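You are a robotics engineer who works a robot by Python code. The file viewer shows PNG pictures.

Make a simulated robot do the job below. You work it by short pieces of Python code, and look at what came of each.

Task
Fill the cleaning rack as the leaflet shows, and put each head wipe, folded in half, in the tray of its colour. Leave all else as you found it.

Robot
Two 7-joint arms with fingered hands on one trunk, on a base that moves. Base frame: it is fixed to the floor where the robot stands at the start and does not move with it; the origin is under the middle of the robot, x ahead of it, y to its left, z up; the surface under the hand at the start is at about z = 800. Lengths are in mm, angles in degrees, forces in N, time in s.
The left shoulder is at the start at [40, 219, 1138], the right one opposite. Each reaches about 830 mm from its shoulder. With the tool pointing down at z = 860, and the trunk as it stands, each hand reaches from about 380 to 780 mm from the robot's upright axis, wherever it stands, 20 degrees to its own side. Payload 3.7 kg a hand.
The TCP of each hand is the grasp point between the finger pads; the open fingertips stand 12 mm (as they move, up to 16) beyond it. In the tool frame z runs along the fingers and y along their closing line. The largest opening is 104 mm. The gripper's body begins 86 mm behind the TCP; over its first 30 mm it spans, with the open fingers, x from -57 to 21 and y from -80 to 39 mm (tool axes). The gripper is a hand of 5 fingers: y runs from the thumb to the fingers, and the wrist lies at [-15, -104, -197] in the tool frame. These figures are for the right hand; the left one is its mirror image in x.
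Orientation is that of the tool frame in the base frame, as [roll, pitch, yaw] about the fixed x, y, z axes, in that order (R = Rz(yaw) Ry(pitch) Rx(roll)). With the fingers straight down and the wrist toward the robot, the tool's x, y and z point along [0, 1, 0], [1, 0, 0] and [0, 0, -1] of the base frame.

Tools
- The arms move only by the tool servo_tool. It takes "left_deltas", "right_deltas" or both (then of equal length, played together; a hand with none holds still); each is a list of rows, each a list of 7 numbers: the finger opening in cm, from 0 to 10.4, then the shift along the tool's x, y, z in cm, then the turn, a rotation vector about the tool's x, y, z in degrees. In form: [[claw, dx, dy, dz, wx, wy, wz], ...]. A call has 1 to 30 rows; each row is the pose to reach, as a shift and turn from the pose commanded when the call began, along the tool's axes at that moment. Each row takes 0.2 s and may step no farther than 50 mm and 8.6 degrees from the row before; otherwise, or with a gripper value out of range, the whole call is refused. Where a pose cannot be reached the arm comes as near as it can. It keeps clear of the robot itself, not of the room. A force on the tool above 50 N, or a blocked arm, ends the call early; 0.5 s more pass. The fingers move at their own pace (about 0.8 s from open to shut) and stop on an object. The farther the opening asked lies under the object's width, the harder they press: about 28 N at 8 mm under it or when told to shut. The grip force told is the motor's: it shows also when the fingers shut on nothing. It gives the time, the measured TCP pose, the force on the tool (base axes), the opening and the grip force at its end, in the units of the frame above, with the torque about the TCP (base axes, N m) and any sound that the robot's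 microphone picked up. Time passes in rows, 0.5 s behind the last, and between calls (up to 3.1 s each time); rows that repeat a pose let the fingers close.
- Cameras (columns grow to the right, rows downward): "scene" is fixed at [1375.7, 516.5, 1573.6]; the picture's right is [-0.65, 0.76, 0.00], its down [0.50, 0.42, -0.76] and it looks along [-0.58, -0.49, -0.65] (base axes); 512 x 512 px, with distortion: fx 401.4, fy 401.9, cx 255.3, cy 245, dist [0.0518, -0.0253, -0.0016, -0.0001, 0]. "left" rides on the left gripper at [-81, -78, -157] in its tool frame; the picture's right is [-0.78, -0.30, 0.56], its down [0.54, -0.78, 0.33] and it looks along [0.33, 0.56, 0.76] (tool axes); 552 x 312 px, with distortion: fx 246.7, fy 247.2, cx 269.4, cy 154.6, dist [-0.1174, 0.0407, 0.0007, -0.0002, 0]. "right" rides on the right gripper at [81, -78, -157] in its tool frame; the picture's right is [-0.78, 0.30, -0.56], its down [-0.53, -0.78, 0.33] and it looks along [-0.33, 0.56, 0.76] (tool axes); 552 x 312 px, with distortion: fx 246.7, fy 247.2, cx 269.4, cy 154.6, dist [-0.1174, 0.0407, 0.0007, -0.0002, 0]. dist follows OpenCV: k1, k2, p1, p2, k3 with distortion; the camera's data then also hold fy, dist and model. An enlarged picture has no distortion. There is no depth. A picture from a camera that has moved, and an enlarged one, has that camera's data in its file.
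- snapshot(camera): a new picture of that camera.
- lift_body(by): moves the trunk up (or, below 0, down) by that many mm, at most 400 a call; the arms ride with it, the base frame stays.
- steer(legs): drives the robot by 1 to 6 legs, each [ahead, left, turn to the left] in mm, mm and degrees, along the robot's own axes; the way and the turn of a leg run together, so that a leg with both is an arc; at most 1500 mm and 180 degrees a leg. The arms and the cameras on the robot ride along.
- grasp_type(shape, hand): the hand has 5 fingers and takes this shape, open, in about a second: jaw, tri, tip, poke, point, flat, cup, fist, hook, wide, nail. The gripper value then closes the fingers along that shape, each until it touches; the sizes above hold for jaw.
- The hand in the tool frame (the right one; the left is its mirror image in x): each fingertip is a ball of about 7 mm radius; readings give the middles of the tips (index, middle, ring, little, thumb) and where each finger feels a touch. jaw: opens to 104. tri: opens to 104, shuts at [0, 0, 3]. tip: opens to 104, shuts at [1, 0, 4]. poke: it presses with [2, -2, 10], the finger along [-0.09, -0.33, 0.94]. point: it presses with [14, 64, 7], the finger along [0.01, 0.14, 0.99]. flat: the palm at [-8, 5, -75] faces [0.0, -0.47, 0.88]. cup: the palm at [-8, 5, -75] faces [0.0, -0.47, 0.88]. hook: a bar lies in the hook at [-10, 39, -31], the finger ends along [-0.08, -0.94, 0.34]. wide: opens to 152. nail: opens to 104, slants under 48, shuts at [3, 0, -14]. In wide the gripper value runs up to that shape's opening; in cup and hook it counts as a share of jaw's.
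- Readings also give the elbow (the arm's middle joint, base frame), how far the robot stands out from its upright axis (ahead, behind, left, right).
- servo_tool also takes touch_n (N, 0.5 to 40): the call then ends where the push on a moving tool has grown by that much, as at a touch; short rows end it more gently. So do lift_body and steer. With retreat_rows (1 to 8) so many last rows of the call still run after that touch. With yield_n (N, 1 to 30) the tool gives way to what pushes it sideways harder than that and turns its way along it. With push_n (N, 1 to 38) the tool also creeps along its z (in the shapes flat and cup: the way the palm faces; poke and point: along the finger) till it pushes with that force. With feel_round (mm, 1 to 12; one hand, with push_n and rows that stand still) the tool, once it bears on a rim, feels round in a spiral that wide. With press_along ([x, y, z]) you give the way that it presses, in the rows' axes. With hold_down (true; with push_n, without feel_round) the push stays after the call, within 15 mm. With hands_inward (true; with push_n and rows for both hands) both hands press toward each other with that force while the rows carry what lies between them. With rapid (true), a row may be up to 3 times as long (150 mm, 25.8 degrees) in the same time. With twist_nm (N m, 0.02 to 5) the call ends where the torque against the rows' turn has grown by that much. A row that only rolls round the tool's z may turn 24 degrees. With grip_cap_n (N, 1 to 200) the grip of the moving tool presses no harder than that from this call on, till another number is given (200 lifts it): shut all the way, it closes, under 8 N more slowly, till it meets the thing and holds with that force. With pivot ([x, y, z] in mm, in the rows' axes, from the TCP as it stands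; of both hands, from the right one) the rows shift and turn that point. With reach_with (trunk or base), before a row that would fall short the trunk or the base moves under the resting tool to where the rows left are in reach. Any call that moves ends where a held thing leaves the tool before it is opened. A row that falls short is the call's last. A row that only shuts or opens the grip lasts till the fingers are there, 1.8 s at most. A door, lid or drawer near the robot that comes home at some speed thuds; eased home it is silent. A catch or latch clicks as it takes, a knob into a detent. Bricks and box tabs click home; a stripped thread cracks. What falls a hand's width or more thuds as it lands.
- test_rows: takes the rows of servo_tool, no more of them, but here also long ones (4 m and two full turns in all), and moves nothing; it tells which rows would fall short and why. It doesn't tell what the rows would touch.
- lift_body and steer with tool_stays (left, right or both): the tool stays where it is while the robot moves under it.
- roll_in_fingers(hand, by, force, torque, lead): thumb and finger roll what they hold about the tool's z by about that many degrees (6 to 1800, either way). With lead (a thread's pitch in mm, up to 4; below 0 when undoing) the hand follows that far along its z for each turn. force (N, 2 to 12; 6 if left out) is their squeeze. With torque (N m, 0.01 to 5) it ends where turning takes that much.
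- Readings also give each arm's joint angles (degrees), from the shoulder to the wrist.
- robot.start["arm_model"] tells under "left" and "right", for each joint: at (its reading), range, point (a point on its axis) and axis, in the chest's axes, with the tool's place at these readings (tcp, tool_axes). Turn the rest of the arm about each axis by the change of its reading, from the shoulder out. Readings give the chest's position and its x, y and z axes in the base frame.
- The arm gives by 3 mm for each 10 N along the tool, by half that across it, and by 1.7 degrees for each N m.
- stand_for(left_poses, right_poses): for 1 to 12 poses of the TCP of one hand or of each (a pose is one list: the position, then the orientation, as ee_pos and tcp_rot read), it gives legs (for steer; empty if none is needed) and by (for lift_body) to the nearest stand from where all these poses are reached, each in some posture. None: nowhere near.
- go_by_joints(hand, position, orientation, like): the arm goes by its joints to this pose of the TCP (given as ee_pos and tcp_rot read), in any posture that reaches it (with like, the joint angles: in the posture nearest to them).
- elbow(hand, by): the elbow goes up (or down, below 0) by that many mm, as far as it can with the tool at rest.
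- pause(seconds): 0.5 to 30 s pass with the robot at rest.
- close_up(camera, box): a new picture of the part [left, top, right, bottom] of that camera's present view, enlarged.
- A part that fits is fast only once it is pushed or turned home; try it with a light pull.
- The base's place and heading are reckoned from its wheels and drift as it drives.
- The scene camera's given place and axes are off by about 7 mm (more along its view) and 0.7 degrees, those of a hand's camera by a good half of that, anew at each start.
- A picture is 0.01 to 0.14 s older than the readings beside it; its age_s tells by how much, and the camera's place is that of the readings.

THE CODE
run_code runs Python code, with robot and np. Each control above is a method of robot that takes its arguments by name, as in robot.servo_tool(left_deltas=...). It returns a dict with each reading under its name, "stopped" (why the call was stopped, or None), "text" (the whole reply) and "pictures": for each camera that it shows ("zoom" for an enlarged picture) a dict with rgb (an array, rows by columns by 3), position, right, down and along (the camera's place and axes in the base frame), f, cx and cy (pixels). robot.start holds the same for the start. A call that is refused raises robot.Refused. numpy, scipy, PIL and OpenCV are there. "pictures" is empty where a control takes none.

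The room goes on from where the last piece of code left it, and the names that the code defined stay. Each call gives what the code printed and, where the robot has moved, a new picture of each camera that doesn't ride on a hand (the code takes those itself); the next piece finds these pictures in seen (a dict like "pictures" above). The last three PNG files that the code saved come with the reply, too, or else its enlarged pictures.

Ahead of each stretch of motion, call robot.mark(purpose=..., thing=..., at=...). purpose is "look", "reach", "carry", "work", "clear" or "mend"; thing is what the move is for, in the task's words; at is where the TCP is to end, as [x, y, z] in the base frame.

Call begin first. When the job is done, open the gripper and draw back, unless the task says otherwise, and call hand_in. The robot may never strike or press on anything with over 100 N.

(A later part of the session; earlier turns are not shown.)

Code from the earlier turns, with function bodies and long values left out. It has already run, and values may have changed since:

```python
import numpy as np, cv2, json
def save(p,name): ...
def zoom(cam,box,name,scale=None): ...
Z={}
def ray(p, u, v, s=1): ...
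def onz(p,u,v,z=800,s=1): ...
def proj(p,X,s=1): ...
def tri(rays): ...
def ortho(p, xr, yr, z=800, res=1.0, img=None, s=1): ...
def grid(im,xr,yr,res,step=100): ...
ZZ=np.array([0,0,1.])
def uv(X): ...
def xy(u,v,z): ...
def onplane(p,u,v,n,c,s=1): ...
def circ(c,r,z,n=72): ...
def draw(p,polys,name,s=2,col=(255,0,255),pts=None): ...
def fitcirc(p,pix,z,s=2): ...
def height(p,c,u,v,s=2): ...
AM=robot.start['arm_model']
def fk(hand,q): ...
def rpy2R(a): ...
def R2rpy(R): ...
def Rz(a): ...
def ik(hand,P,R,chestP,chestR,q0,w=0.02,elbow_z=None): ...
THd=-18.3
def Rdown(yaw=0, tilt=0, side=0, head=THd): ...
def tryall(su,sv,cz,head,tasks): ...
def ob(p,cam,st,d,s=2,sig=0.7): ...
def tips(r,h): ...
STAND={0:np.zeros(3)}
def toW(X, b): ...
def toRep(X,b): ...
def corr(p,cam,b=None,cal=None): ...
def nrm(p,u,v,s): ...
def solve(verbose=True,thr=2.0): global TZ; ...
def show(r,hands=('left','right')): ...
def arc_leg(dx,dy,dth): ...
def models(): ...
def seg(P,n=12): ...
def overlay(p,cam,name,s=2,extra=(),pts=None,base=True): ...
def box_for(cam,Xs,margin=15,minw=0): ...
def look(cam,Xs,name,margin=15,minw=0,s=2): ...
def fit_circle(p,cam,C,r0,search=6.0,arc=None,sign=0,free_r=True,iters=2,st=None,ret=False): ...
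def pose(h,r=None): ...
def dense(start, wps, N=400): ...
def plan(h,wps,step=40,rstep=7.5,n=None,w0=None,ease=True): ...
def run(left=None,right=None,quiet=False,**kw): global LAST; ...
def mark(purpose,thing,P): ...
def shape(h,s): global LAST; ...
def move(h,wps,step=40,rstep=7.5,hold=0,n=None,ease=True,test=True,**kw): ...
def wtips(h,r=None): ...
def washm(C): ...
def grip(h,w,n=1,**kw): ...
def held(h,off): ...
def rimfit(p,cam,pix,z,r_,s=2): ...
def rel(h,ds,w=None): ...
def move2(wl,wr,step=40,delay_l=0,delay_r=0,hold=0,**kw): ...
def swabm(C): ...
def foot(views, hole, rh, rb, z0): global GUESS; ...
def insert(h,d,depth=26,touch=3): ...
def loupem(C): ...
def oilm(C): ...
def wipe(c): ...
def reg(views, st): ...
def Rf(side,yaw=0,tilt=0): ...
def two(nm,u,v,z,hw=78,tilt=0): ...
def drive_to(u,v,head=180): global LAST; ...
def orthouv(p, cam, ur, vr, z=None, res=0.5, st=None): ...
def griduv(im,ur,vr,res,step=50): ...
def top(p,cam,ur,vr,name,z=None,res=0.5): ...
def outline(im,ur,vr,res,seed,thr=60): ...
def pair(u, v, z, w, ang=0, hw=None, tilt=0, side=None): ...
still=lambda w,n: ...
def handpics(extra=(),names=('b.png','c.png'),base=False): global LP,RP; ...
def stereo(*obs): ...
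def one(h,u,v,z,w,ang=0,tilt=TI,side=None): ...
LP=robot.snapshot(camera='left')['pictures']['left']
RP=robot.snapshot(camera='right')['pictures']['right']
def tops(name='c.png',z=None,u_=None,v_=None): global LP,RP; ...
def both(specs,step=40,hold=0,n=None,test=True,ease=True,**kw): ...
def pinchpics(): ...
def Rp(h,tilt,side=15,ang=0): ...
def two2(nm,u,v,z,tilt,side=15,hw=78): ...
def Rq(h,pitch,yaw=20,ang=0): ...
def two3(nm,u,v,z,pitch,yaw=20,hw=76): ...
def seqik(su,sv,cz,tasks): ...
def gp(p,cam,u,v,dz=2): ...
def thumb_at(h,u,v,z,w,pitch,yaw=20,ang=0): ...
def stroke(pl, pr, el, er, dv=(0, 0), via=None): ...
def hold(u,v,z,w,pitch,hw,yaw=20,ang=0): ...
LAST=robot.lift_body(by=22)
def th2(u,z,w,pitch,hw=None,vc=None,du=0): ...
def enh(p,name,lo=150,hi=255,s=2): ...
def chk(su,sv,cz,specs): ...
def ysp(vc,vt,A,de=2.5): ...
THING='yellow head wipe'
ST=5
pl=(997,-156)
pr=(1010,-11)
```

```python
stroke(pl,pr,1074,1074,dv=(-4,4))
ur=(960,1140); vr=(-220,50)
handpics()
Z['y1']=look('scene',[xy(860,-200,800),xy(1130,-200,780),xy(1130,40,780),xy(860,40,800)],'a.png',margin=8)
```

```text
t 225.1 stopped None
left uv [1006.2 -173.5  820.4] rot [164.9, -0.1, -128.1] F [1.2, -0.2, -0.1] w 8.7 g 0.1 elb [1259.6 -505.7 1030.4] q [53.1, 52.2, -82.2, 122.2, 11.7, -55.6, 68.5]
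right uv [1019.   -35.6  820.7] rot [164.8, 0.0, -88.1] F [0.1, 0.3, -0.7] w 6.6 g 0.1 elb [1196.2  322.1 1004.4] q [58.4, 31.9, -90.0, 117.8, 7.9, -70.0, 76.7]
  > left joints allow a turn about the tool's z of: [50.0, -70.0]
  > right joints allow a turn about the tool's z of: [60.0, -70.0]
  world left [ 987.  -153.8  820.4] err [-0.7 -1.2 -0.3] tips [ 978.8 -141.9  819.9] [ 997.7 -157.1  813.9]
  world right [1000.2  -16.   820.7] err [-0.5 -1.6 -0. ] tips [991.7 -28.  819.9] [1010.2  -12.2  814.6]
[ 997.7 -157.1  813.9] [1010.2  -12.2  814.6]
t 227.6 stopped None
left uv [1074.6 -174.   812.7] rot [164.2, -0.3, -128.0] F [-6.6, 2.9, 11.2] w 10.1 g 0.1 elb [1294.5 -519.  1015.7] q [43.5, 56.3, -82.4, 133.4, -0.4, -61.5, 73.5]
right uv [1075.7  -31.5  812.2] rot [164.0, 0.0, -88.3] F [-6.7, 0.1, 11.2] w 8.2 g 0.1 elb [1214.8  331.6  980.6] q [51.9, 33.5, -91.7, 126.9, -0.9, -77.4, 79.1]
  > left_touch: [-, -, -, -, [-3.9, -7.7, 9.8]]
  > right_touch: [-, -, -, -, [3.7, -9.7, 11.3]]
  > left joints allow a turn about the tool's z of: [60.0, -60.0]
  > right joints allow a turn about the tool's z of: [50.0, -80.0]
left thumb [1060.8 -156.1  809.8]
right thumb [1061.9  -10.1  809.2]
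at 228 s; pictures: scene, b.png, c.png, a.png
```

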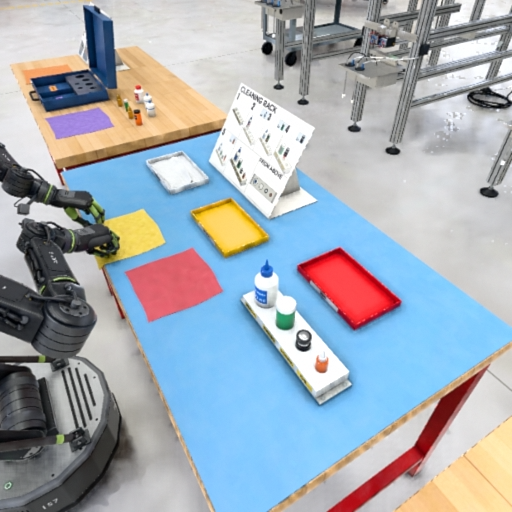

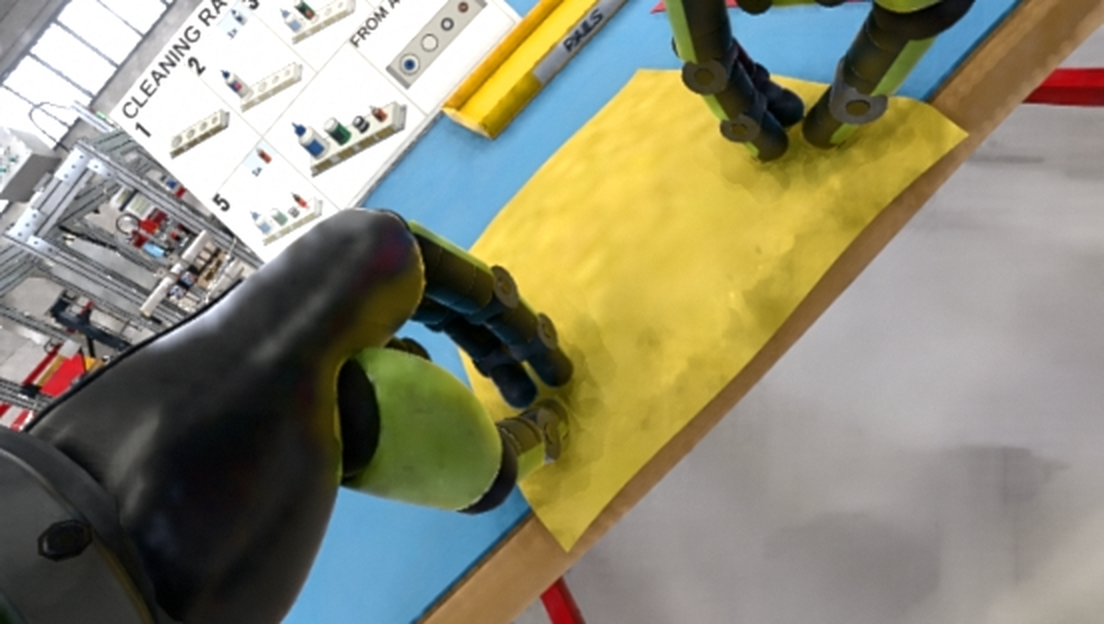

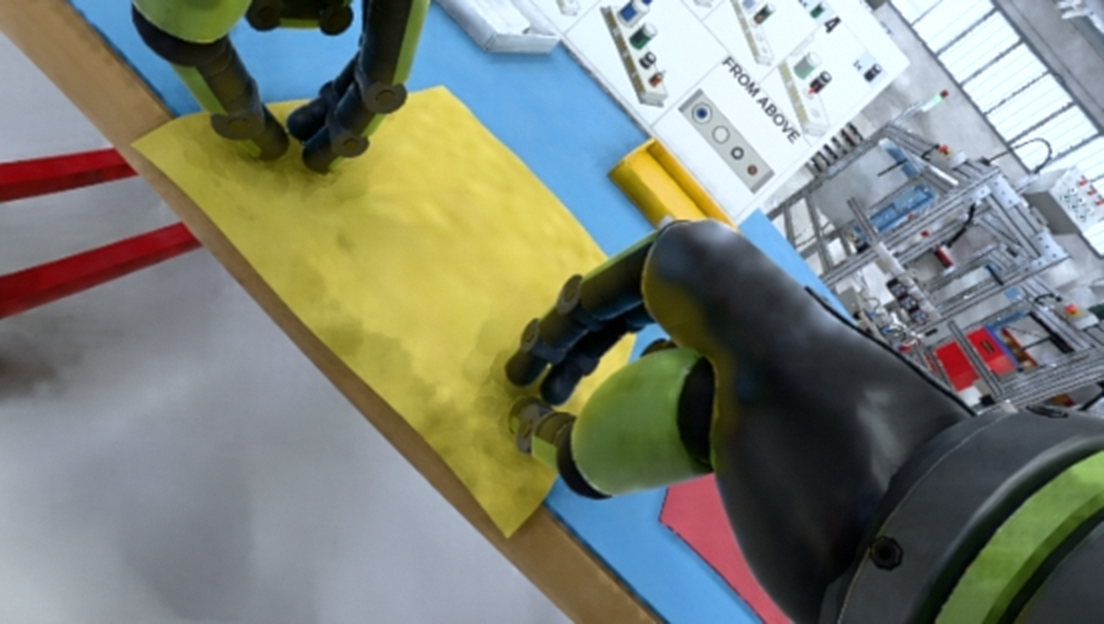

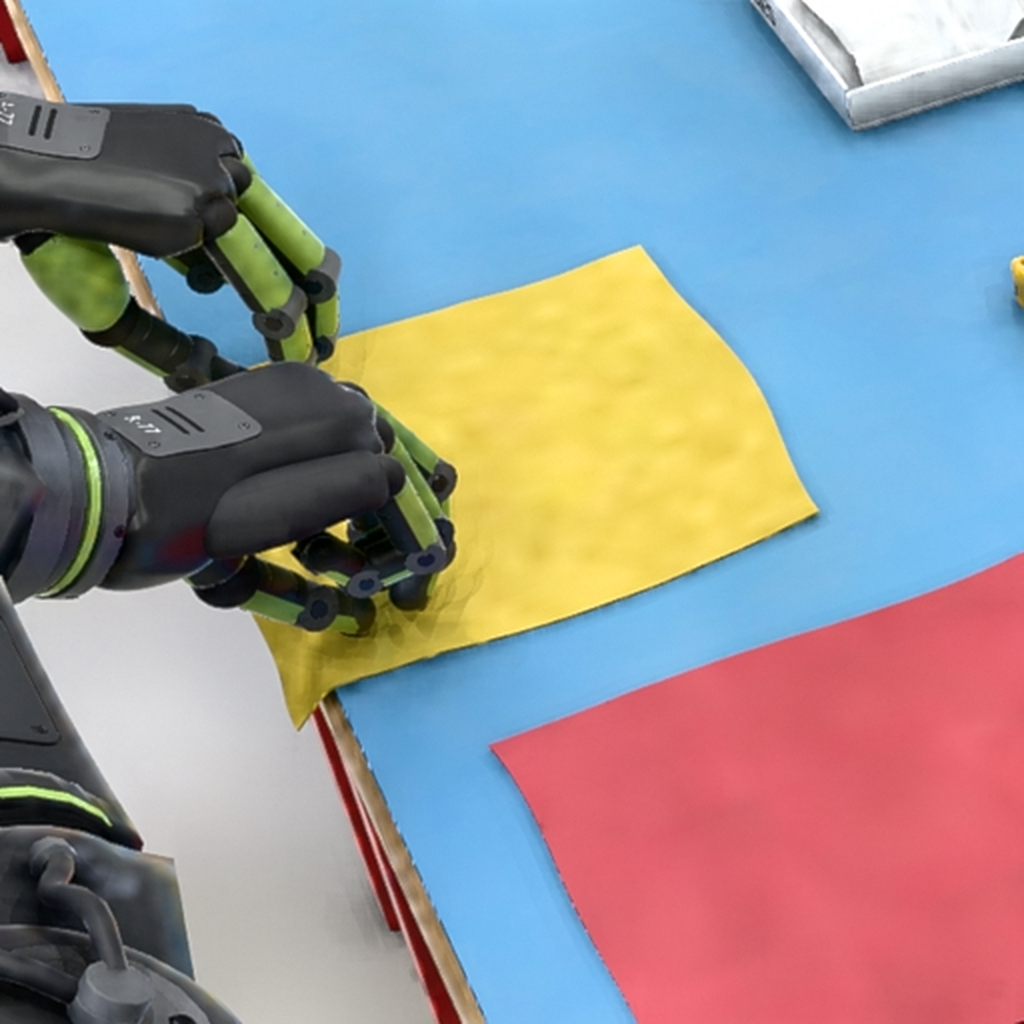

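```python
print('right corner',stereo((LP,'left',968,134),(RP,'right',507,538)),stereo((LP,'left',968,134),(RP,'right',507,538),(Z['y1'],'scene',298,729)))
print('left corner',stereo((LP,'left',567,551),(RP,'right',131,145)))
print('far',gp(Z['y1'],'scene',640,245),gp(Z['y1'],'scene',818,512),gp(LP,'left',637,69),gp(RP,'right',443,86))
print('edge',[gp(LP,'left',*p,dz=0) for p in [(530,512),(420,620),(930,100),(1020,5)]],[gp(RP,'right',*p,dz=0) for p in [(545,505),(655,620),(175,115),(68,3)]])
print(LAST['text'])
```

```text
right corner (array([1095.9,   15.3,  790.7]), [0.2, 0.2]) (array([1095.7,   16. ,  789.7]), [0.6, 0.4, 0.9])
left corner (array([1096.2, -180.7,  792. ]), [0.2, 0.2])
far [ 902.  -179.2  801.4] [903.1  16.3 801.4] [895.   19.7 801.4] [ 900.3 -179.2  801.4]
edge [array([1078.7, -183.1,  799.4]), array([1079. , -244.5,  799.4]), array([1081.3,   19.8,  799.4]), array([1081. ,   64.4,  799.4])] [array([1079.9,   18.8,  799.4]), array([1082.8,   84. ,  799.4]), array([1078.8, -184.5,  799.4]), array([1078.8, -242.2,  799.4])]
time_s: 227.6
left_ee_pos: [965.6, -502.6, 812.7]
left_tcp_rot: [164.2, -0.3, -128.0]
left_contact_force: [-6.6, 2.9, 11.2]
left_wrist_torque: [0.02, 0.0, 0.04]
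left_width: 10.1
left_grip_force: 0.1
left_shape: tri
left_fingertips: [[-8.4, 11.3, 3.6], [9.7, 10.6, 3.2], [25.2, -6.8, -56.7], [36.0, -7.1, -61.8], [-0.3, -6.2, 1.3]]
left_touch: [-, -, -, -, [-3.9, -7.7, 9.8]]
left_joint angles: [43.5, 56.3, -82.4, 133.4, -0.4, -61.5, 73.5]
left_elbow: [1066.1, -899.2, 1015.7]
right_ee_pos: [1011.4, -367.7, 812.2]
right_tcp_rot: [164.0, 0.0, -88.3]
right_contact_force: [-6.7, 0.1, 11.2]
right_wrist_torque: [-0.01, 0.0, 0.02]
right_width: 8.2
right_grip_force: 0.1
right_shape: tri
right_fingertips: [[8.4, 11.5, 4.0], [-9.0, 11.2, 3.7], [-25.4, -6.7, -56.0], [-35.2, -7.4, -62.1], [-0.1, -5.9, 1.4]]
right_touch: [-, -, -, -, [3.7, -9.7, 11.3]]
right_joint angles: [51.9, 33.5, -91.7, 126.9, -0.9, -77.4, 79.1]
right_elbow: [1257.5, -66.6, 980.6]
left joints allow a turn about the tool's z of: [60.0, -60.0]
right joints allow a turn about the tool's z of: [50.0, -80.0]
trunk travel left (down, up): [-389.0, 82.0]
robot x, y, heading: [1381.5, -511.1, 161.5]
stands out: [441.0, 351.0, 537.0, 438.0]
chest position: [1380.6, -507.2, 1151.3]
chest axes: [[-0.9485, 0.3169, -0.0016], [-0.3169, -0.9485, -0.0003], [-0.0016, 0.0002, 1.0]]
at 228 s; pictures: none, as the robot has not moved
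```

```python
VC=-82.5; HW=75
Uh=xy(1,0,0)-xy(0,0,0)
ds=[Uh*3+ZZ*0.5,Uh*5+ZZ*2,Uh*5+ZZ*4,Uh*5+ZZ*7,Uh*5+ZZ*14]
mark('work',THING,xy(1066,-12,828))
run(left=rel('left',ds),right=rel('right',ds))
print([uv(wtips(h)[4]) for h in('left','right')])
mark('reach',THING,th2(1112,763,50,50)[1][0])
both([th2(1102,822,20,28),th2(1119,797,30,42),th2(1113,763,50,50)],step=22)
handpics()
Z['y2']=look('scene',[xy(860,-200,800),xy(1130,-200,780),xy(1130,40,780),xy(860,40,800)],'a.png',margin=8)
```

```text
t 229.1 stopped None
left uv [1085.7 -174.8  820.1] rot [164.9, 0.1, -128.2] F [0.3, -0.6, -0.8] w 9.3 g 0.0 elb [1299.2 -521.6 1016.1] q [43.8, 57.1, -82.1, 135.8, 1.3, -63.2, 72.9]
right uv [1085.6  -30.3  821. ] rot [164.7, 0.0, -88.2] F [0.0, 0.7, -0.5] w 8.6 g 0.1 elb [1214.3  331.   984.2] q [52.1, 33.5, -91.1, 129.2, 0.6, -79.9, 78.3]
  > left joints allow a turn about the tool's z of: [60.0, -60.0]
  > right joints allow a turn about the tool's z of: [70.0, -80.0]
[array([1079.8, -160.8,  812.7]), array([1083.3,   -4.4,  812. ])]
t 232.1 stopped None
left uv [1114.6 -172.2  788.3] rot [130.0, 0.0, -128.1] F [-0.7, 0.6, -0.3] w 48.1 g 0.1 elb [1373.1 -518.8  965. ] q [17.0, 55.5, -86.2, 121.0, -77.6, -60.6, 113.8]
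right uv [1112.8  -30.7  788.3] rot [130.4, 0.1, -87.9] F [-0.1, 0.1, 0.0] w 48.0 g 0.1 elb [1283.8  337.7  927.1] q [34.6, 35.1, -106.2, 116.9, -64.6, -77.1, 103.5]
  > left joints allow a turn about the tool's z of: [110.0, -180.0]
  > right joints allow a turn about the tool's z of: [150.0, -200.0]
  world left [1095.5 -152.8  788.3] err [-0.3  0.5 -1.1] tips [1076.6 -136.3  809.8] [1112.4 -159.7  761.7]
  world right [1094.1  -11.3  788.3] err [-1.8  0.4 -1.1] tips [1075.3  -27.7  809.3] [1112.6   -4.4  761.1]
at 232 s; pictures: scene, b.png, c.png, a.png
```

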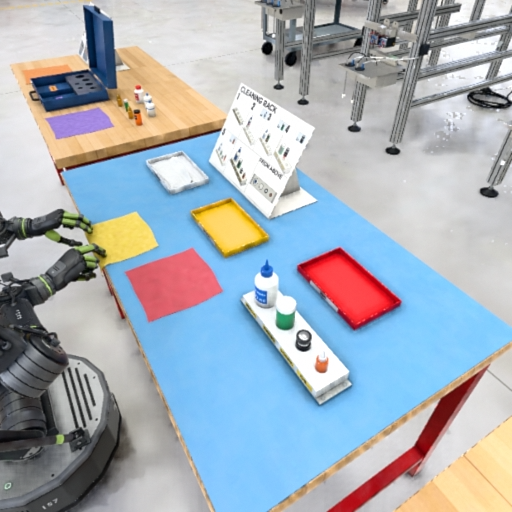

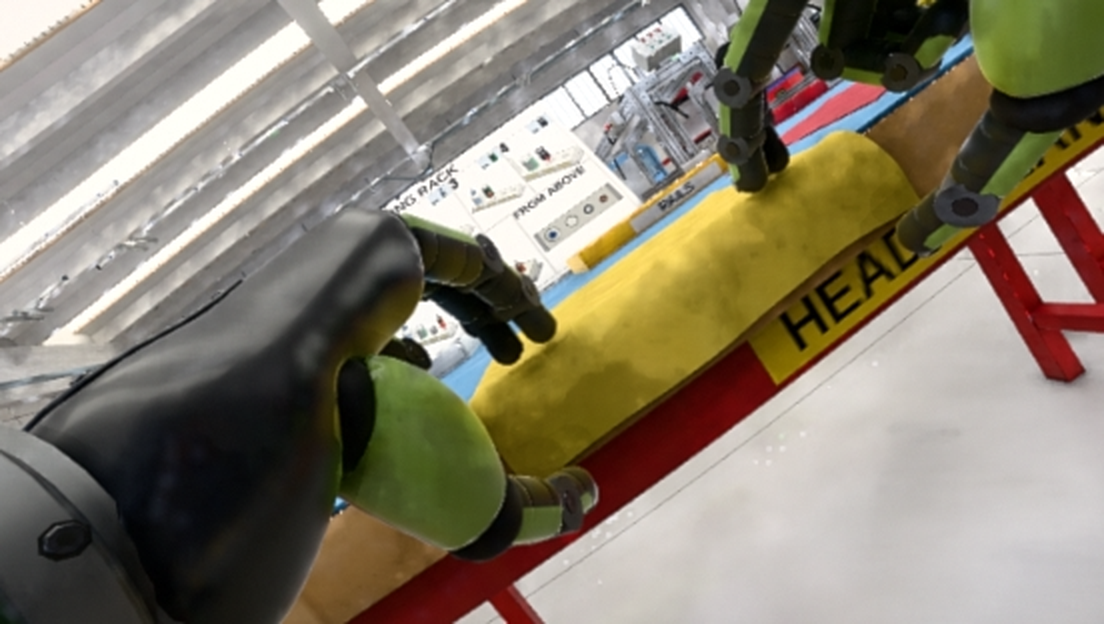

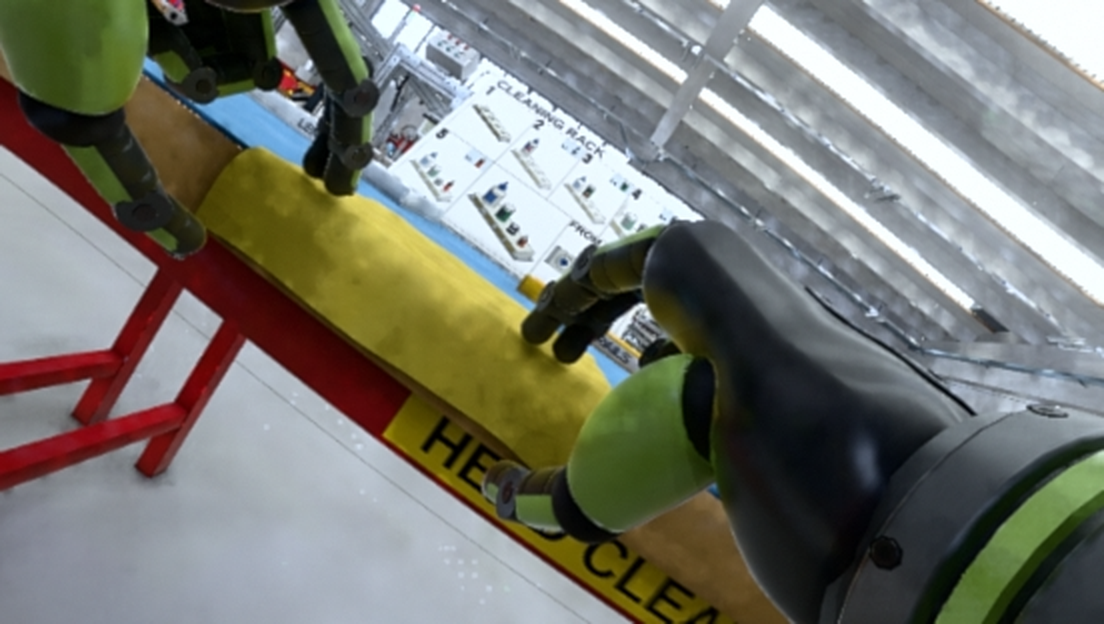

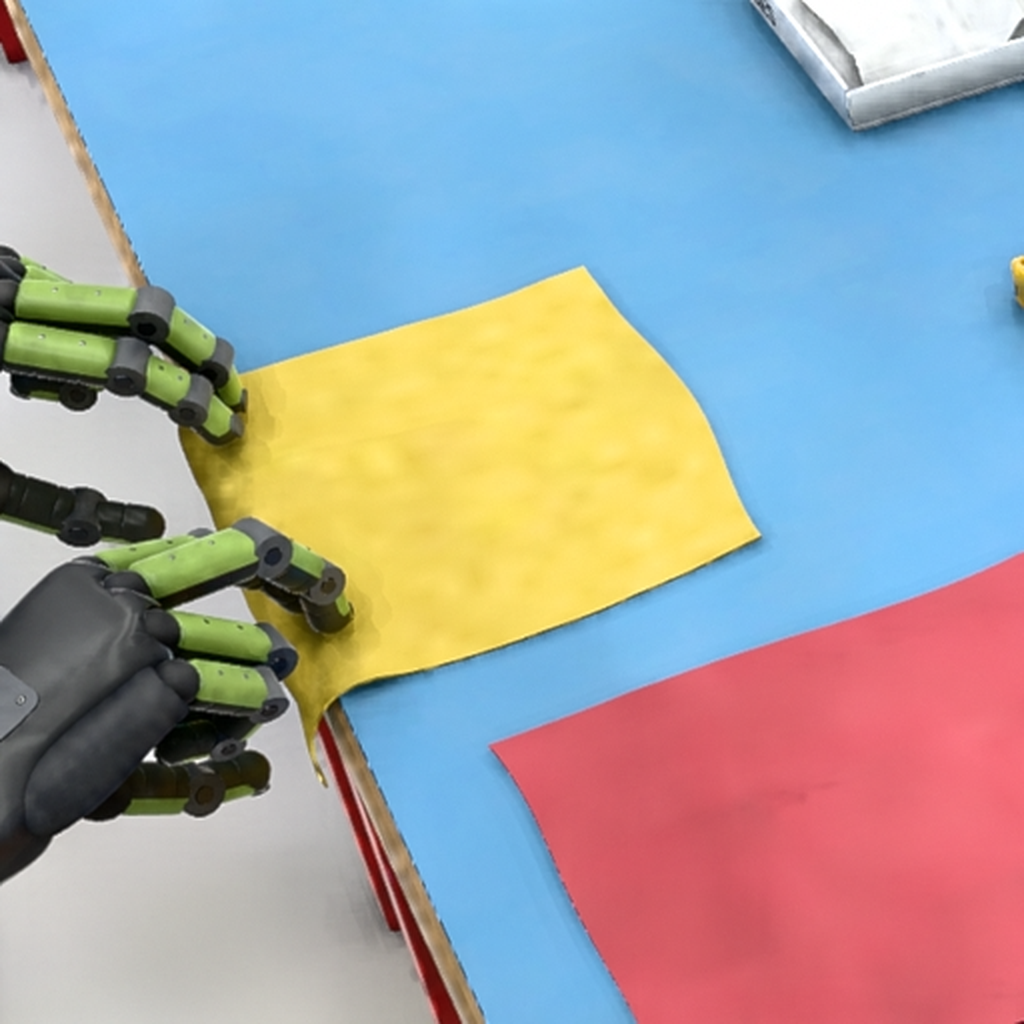

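```python
print('far',gp(Z['y2'],'scene',583,267),gp(Z['y2'],'scene',761,537))
print('sign',stereo((LP,'left',779,385),(RP,'right',383,434)),stereo((LP,'left',748,343),(RP,'right',413,392)))
print('right corner',stereo((LP,'left',922,205),(Z['y2'],'scene',326,786)))
pa=zoom('left',[330,50,510,230],'a.png',2); pb=zoom('right',[60,50,240,230],'b.png',2)
for X in [(1085,-157,765),(1090,-157,765),(1095,-157,765),(1090,-157,760)]: pass
ex=[np.array([xy(1092,-181,765),xy(1092,16,765)]),np.array([xy(1080,-250,757.4),xy(1080,80,757.4)]),np.array([xy(1080,-250,799.4),xy(1080,80,799.4)])]
overlay(RP,'right','c.png',extra=ex,base=False)
```

```text
far [ 926.8 -176.7  801.4] [926.1  18.6 801.4]
sign (array([1048.6,  -59.2,  716.7]), [0.6, 0.6]) (array([1044.8,  -59.5,  742.4]), [0.9, 0.9])
right corner (array([1094.2,   17.8,  761.4]), [0.1, 0.1])
at 232 s; pictures: a.png, b.png, c.png
```

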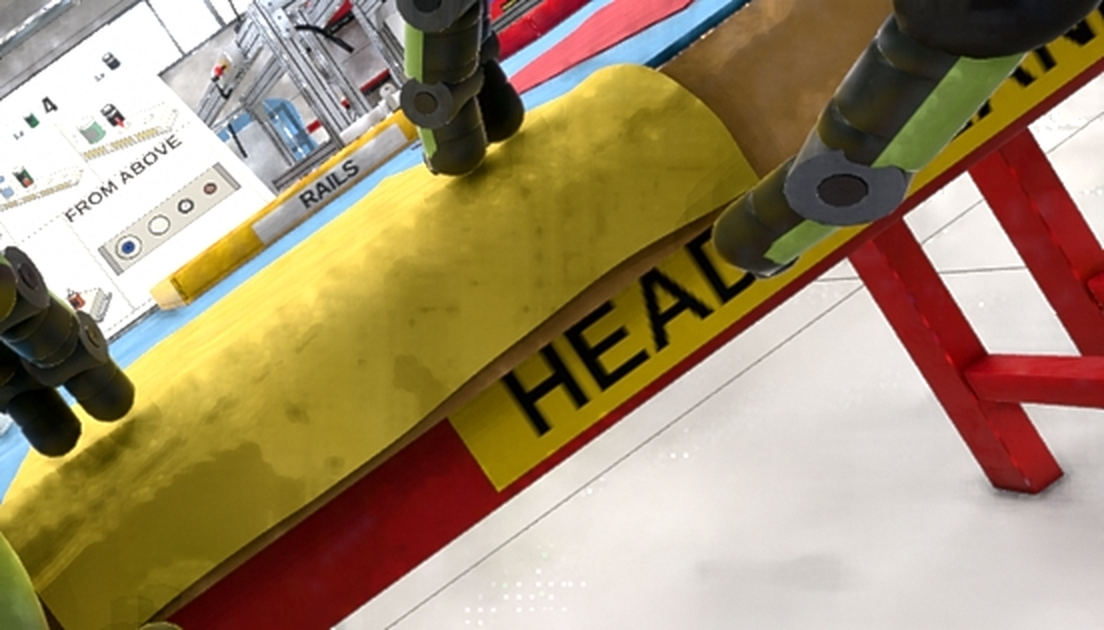

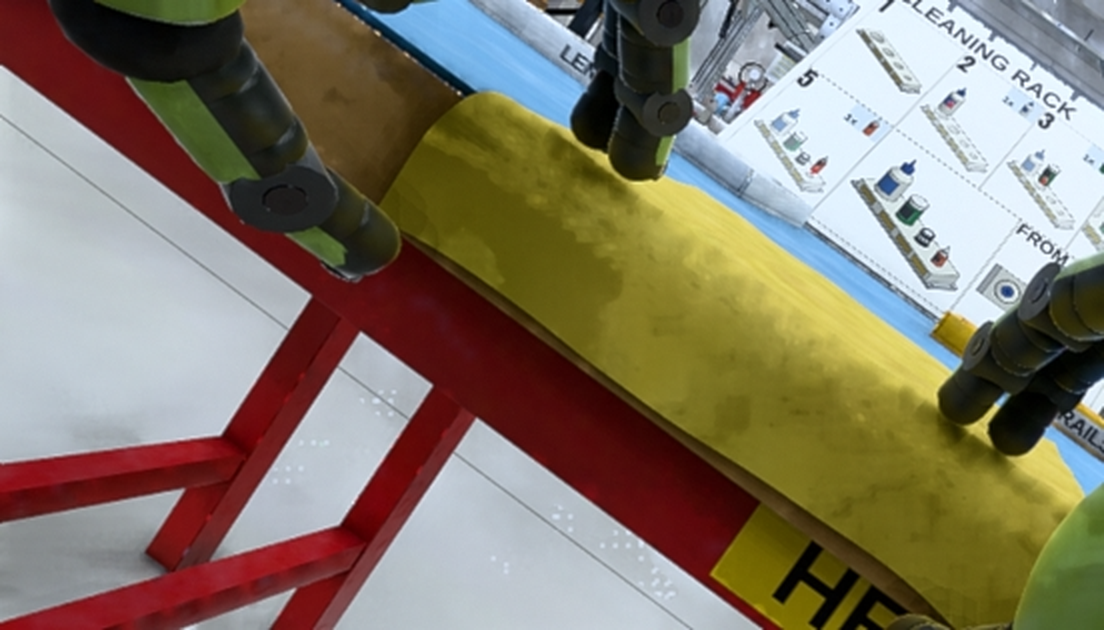

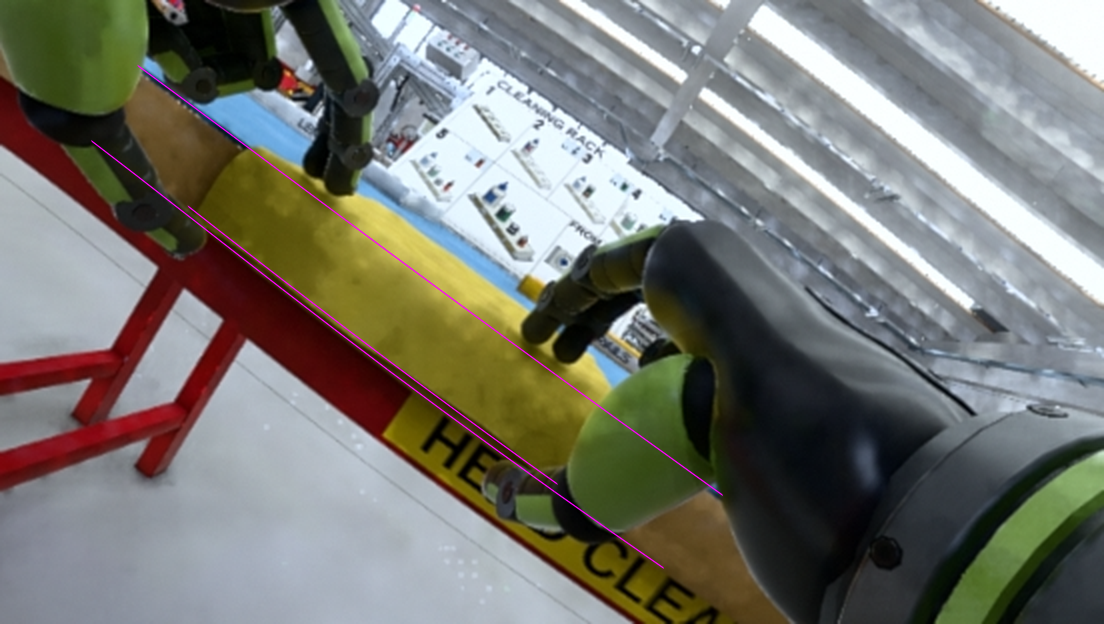

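```python
q=corr(LP,'left',STAND[ST])
tR=wtips('right')[4]; P,R=pose('right')
n=R[:,0]
for px in [(965,208),(913,232),(1040,110)]:
    X=onplane(q,*px,n,(tR+n*(9 if px[0]==965 else 0))@n,2); print(px,uv(X),np.round(R.T@(X-P),1))
print(uv(tR))
sp1=[th2(1109,751,60,60),th2(1096,749,60,60),th2(1087.5,752,60,60)]
both(sp1,step=14,test='only')
chk(1450,-29,1151,[('a',s) for s in sp1])
```

```text
(965, 208) [1136.5   -5.2  767.9] [  9.  -42.7 -18.7]
(913, 232) [1111.    -5.   761.8] [  0.  -31.9   3.4]
(1040, 110) [1155.3   11.3  785.7] [ -0.  -44.3 -48. ]
[1112.6   -4.4  761.1]
5 every row is in reach
left fingertips at the last pose, as now bent (base frame): [[972.0, -489.0, 812.0], [961.0, -503.0, 812.0], [1007.0, -560.0, 808.0], [1005.0, -572.0, 810.0], [993.0, -516.0, 756.0]]
right fingertips at the last pose, as now bent (base frame): [[1009.0, -382.0, 811.0], [1008.0, -364.0, 812.0], [1079.0, -346.0, 808.0], [1084.0, -335.0, 810.0], [1041.0, -372.0, 756.0]]
a        | l e0,0 q[ 16  52 -88 112 -92 -67 125] m32@3 el[1353 -486  950] | r e0,0 q[  33   33 -109  108  -78  -82  112] m33@5 el[1268  345  914]
a        | l e0,0 q[ 18  51 -88 110 -91 -66 126] m34@3 el[1347 -484  949] | r e0,0 q[  34   32 -108  106  -77  -80  114] m35@5 el[1263  343  917]
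a        | l e0,0 q[ 18  51 -87 110 -90 -65 126] m34@3 el[1344 -484  950] | r e0,0 q[  35   32 -107  106  -76  -80  114] m35@5 el[1259  344  919]
at 232 s; pictures: scene
```

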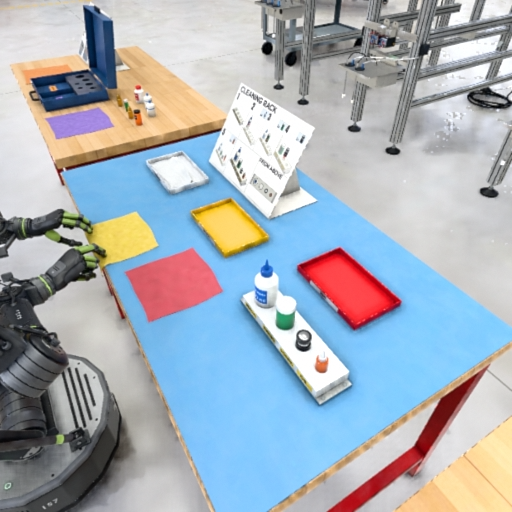

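```python
mark('reach',THING,th2(1104,792,40,56)[1][0])
both([th2(1109,751,60,60),th2(1096,749,60,62),th2(1088,751,60,62),th2(1088,756,60,62),th2(1092,762,60,62),th2(1099,769,56,61),th2(1104,779,48,59),th2(1104,792,40,56)],step=9)
handpics()
Z['y3']=look('scene',[xy(1000,-200,800),xy(1150,-200,760),xy(1150,40,760),xy(1000,40,800)],'a.png',margin=8)
```

```text
t 234.6 stopped None
left uv [1111.1 -175.1  816.1] rot [124.1, -0.2, -128.1] F [-0.5, 0.1, -0.9] w 38.3 g 0.0 elb [1376.8 -522.   968.3] q [16.1, 56.7, -84.7, 122.1, -83.7, -62.4, 116.6]
right uv [1111.3  -29.7  817.2] rot [123.6, 0.1, -88.2] F [-0.1, 0.3, 0.0] w 36.7 g 0.1 elb [1280.3  336.8  929.8] q [35.3, 35.3, -107.1, 117.8, -70.9, -80.0, 104.6]
  > left joints allow a turn about the tool's z of: [80.0, -180.0]
  > right joints allow a turn about the tool's z of: [150.0, -190.0]
  world left [1091.9 -155.7  816.1] err [-0.2 -0.5  0. ] tips [1077.2 -140.6  835.6] [1104.  -159.1  792.4]
  world right [1092.6  -10.2  817.2] err [ 0.4 -0.4  1.1] tips [1079.6  -23.7  835.1] [1102.1   -6.8  798.9]
at 235 s; pictures: scene, b.png, c.png, a.png
```

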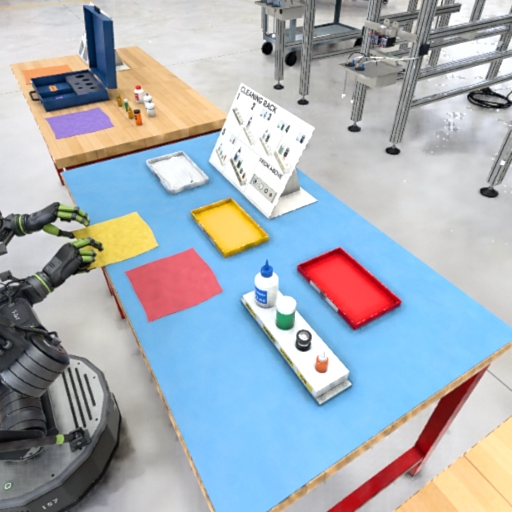

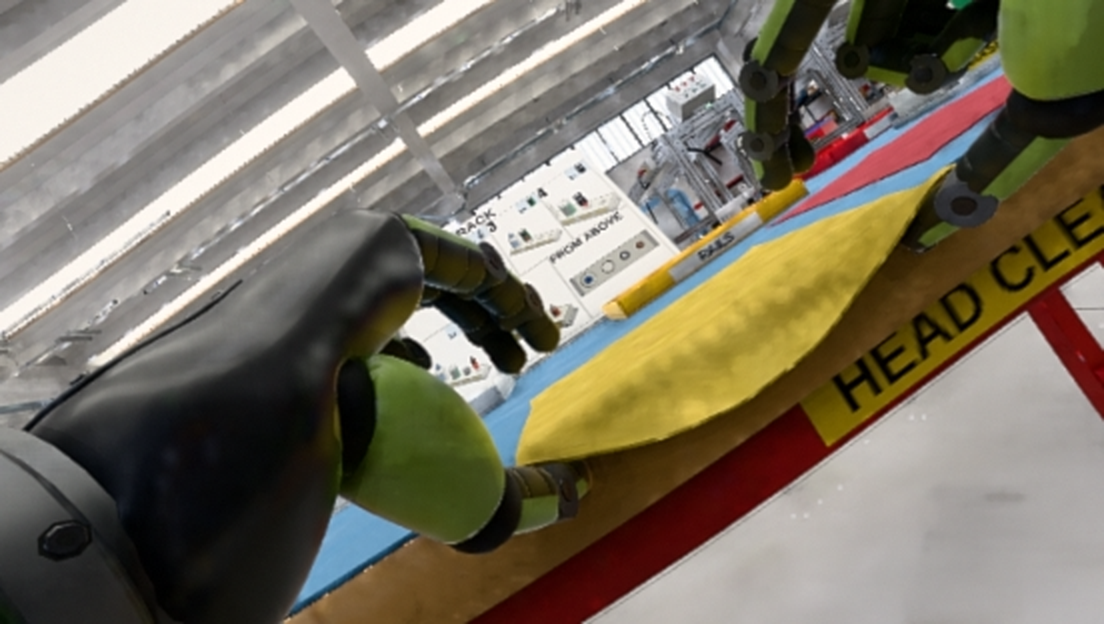

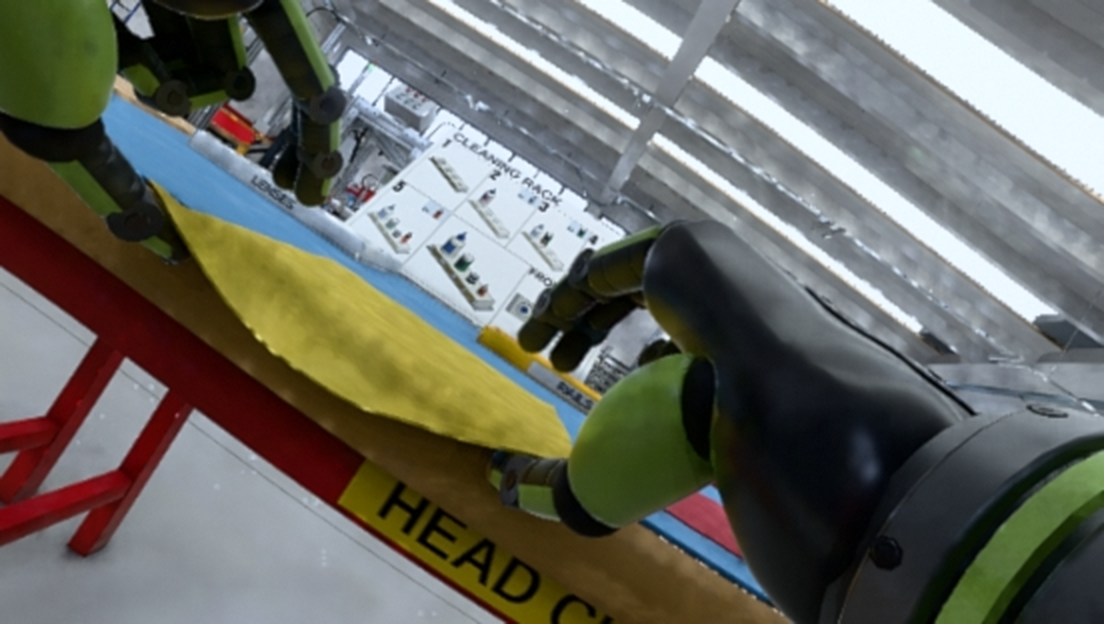

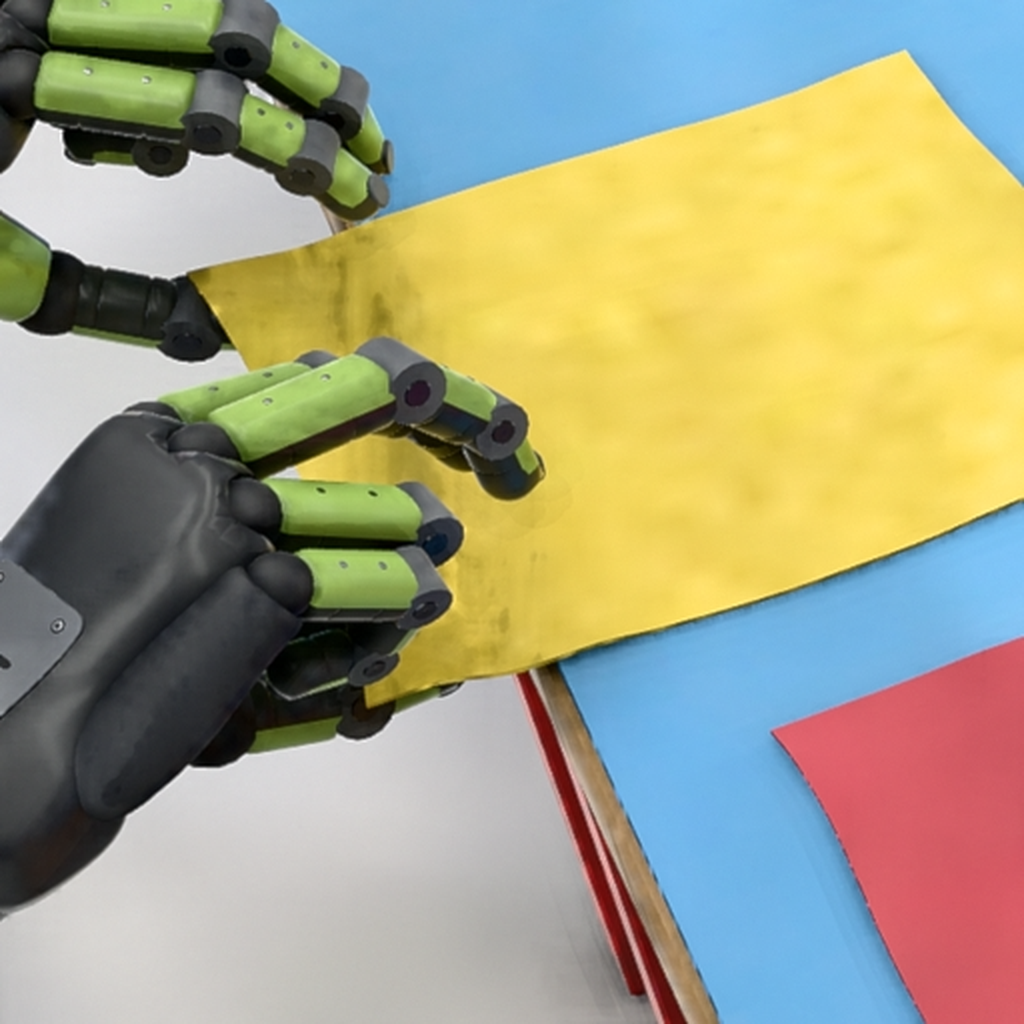

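```python
print(stereo((RP,'right',148,180),(Z['y3'],'scene',188,273)),stereo((LP,'left',952,164),(Z['y3'],'scene',366,708)))
print(gp(Z['y3'],'scene',905,50))
print(LAST['text'])
```

```text
(array([1123.3, -169.9,  807.8]), [0.8, 0.8]) (array([1121.8,   11.8,  804.8]), [4.7, 4.7])
[ 926.4 -177.2  801.4]
time_s: 234.6
left_ee_pos: [999.9, -515.1, 816.1]
left_tcp_rot: [124.1, -0.2, -128.1]
left_contact_force: [-0.5, 0.1, -0.9]
left_wrist_torque: [0.01, -0.01, 0.0]
left_width: 38.3
left_grip_force: 0.0
left_shape: tri
left_fingertips: [[-9.1, 26.8, 4.8], [8.1, 26.1, 3.3], [25.2, -6.8, -56.7], [37.7, -7.7, -62.2], [-1.0, -26.6, 2.9]]
left_joint angles: [16.1, 56.7, -84.7, 122.1, -83.7, -62.4, 116.6]
left_elbow: [1143.3, -927.9, 968.3]
right_ee_pos: [1045.8, -377.1, 817.2]
right_tcp_rot: [123.6, 0.1, -88.2]
right_contact_force: [-0.1, 0.3, 0.0]
right_wrist_torque: [-0.02, -0.04, 0.04]
right_width: 36.7
right_grip_force: 0.1
right_shape: tri
right_fingertips: [[8.2, 24.2, 4.0], [-9.6, 23.5, 3.3], [-25.1, -7.0, -56.8], [-36.9, -8.1, -62.7], [0.1, -20.8, 1.7]]
right_joint angles: [35.3, 35.3, -107.1, 117.8, -70.9, -80.0, 104.6]
right_elbow: [1321.3, -82.2, 929.8]
left joints allow a turn about the tool's z of: [80.0, -180.0]
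right joints allow a turn about the tool's z of: [150.0, -190.0]
trunk travel left (down, up): [-389.0, 82.0]
robot x, y, heading: [1381.6, -511.1, 161.5]
stands out: [393.0, 352.0, 538.0, 456.0]
chest position: [1380.4, -509.1, 1150.5]
chest axes: [[-0.9485, 0.3168, -0.0003], [-0.3168, -0.9485, -0.0006], [-0.0004, -0.0004, 1.0]]
at 235 s; pictures: none, as the robot has not moved
```

```python
VC=-81; HW=72
mark('reach',THING,th2(1104,801,0,50)[1][0])
both([th2(1104,798,15,52),th2(1104,801,0,50)],n=3,ease=False,hold=3)
print(LAST['text'])
handpics()
Z['y4']=look('scene',[xy(1000,-200,800),xy(1150,-200,760),xy(1150,40,760),xy(1000,40,800)],'a.png',margin=8)
```

```text
t 236.5 stopped None
left uv [1120.5 -173.9  808.1] rot [129.7, 0.2, -127.9] F [-0.8, 0.4, -0.2] w 0.0 g 0.0 elb [1379.7 -526.   970.9] q [15.6, 57.5, -84.6, 125.4, -76.8, -60.8, 111.5]
right uv [1120.3  -27.3  808.1] rot [130.3, -0.2, -88.4] F [-0.5, 0.6, 0.5] w 0.0 g 0.1 elb [1285.   340.3  929.6] q [34.9, 36.3, -106.2, 121.5, -63.9, -78.9, 100.7]
  > left_mean force: [0.13, 0.06, 0.05]
  > right_mean force: [0.02, -0.22, 0.18]
  > left joints allow a turn about the tool's z of: [110.0, -160.0]
  > right joints allow a turn about the tool's z of: [140.0, -190.0]
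  world left [1101.3 -154.5  808.1] err [-0.6 -0.2 -0.2] tips [1100.3 -143.7  806.6] [1103.8 -155.6  798.1]
  world right [1101.6   -7.9  808.1] err [-0.4 -0.1 -0.2] tips [1099.7  -17.8  807.8] [1103.6   -7.3  798.8]
time_s: 236.5
left_ee_pos: [1009.2, -516.9, 808.1]
left_tcp_rot: [129.7, 0.2, -127.9]
left_contact_force: [-0.8, 0.4, -0.2]
left_mean force: [0.13, 0.06, 0.05]
left_wrist_torque: [0.0, -0.01, -0.03]
left_width: 0.0
left_grip_force: 0.0
left_shape: tri
left_fingertips: [[-9.8, 1.7, 4.5], [7.6, 3.6, 5.5], [25.3, -6.9, -54.8], [36.2, -7.8, -62.1], [0.3, -9.4, 4.3]]
left_joint angles: [15.6, 57.5, -84.6, 125.4, -76.8, -60.8, 111.5]
left_elbow: [1144.8, -932.6, 970.9]
right_ee_pos: [1055.1, -377.7, 808.1]
right_tcp_rot: [130.3, -0.2, -88.4]
right_contact_force: [-0.5, 0.6, 0.5]
right_mean force: [0.02, -0.22, 0.18]
right_wrist_torque: [0.01, 0.0, -0.03]
right_width: 0.0
right_grip_force: 0.1
right_shape: tri
right_fingertips: [[8.7, 3.0, 4.1], [-8.4, 3.7, 4.9], [-24.9, -7.1, -55.0], [-37.3, -8.6, -61.5], [0.1, -8.4, 4.4]]
right_joint angles: [34.9, 36.3, -106.2, 121.5, -63.9, -78.9, 100.7]
right_elbow: [1326.9, -80.4, 929.6]
left joints allow a turn about the tool's z of: [110.0, -160.0]
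right joints allow a turn about the tool's z of: [140.0, -190.0]
trunk travel left (down, up): [-389.0, 82.0]
robot x, y, heading: [1381.6, -511.1, 161.5]
stands out: [373.0, 352.0, 540.0, 460.0]
chest position: [1380.5, -509.1, 1150.5]
chest axes: [[-0.9485, 0.3168, -0.0003], [-0.3168, -0.9485, -0.0005], [-0.0004, -0.0004, 1.0]]
at 239 s; pictures: scene, b.png, c.png, a.png
```

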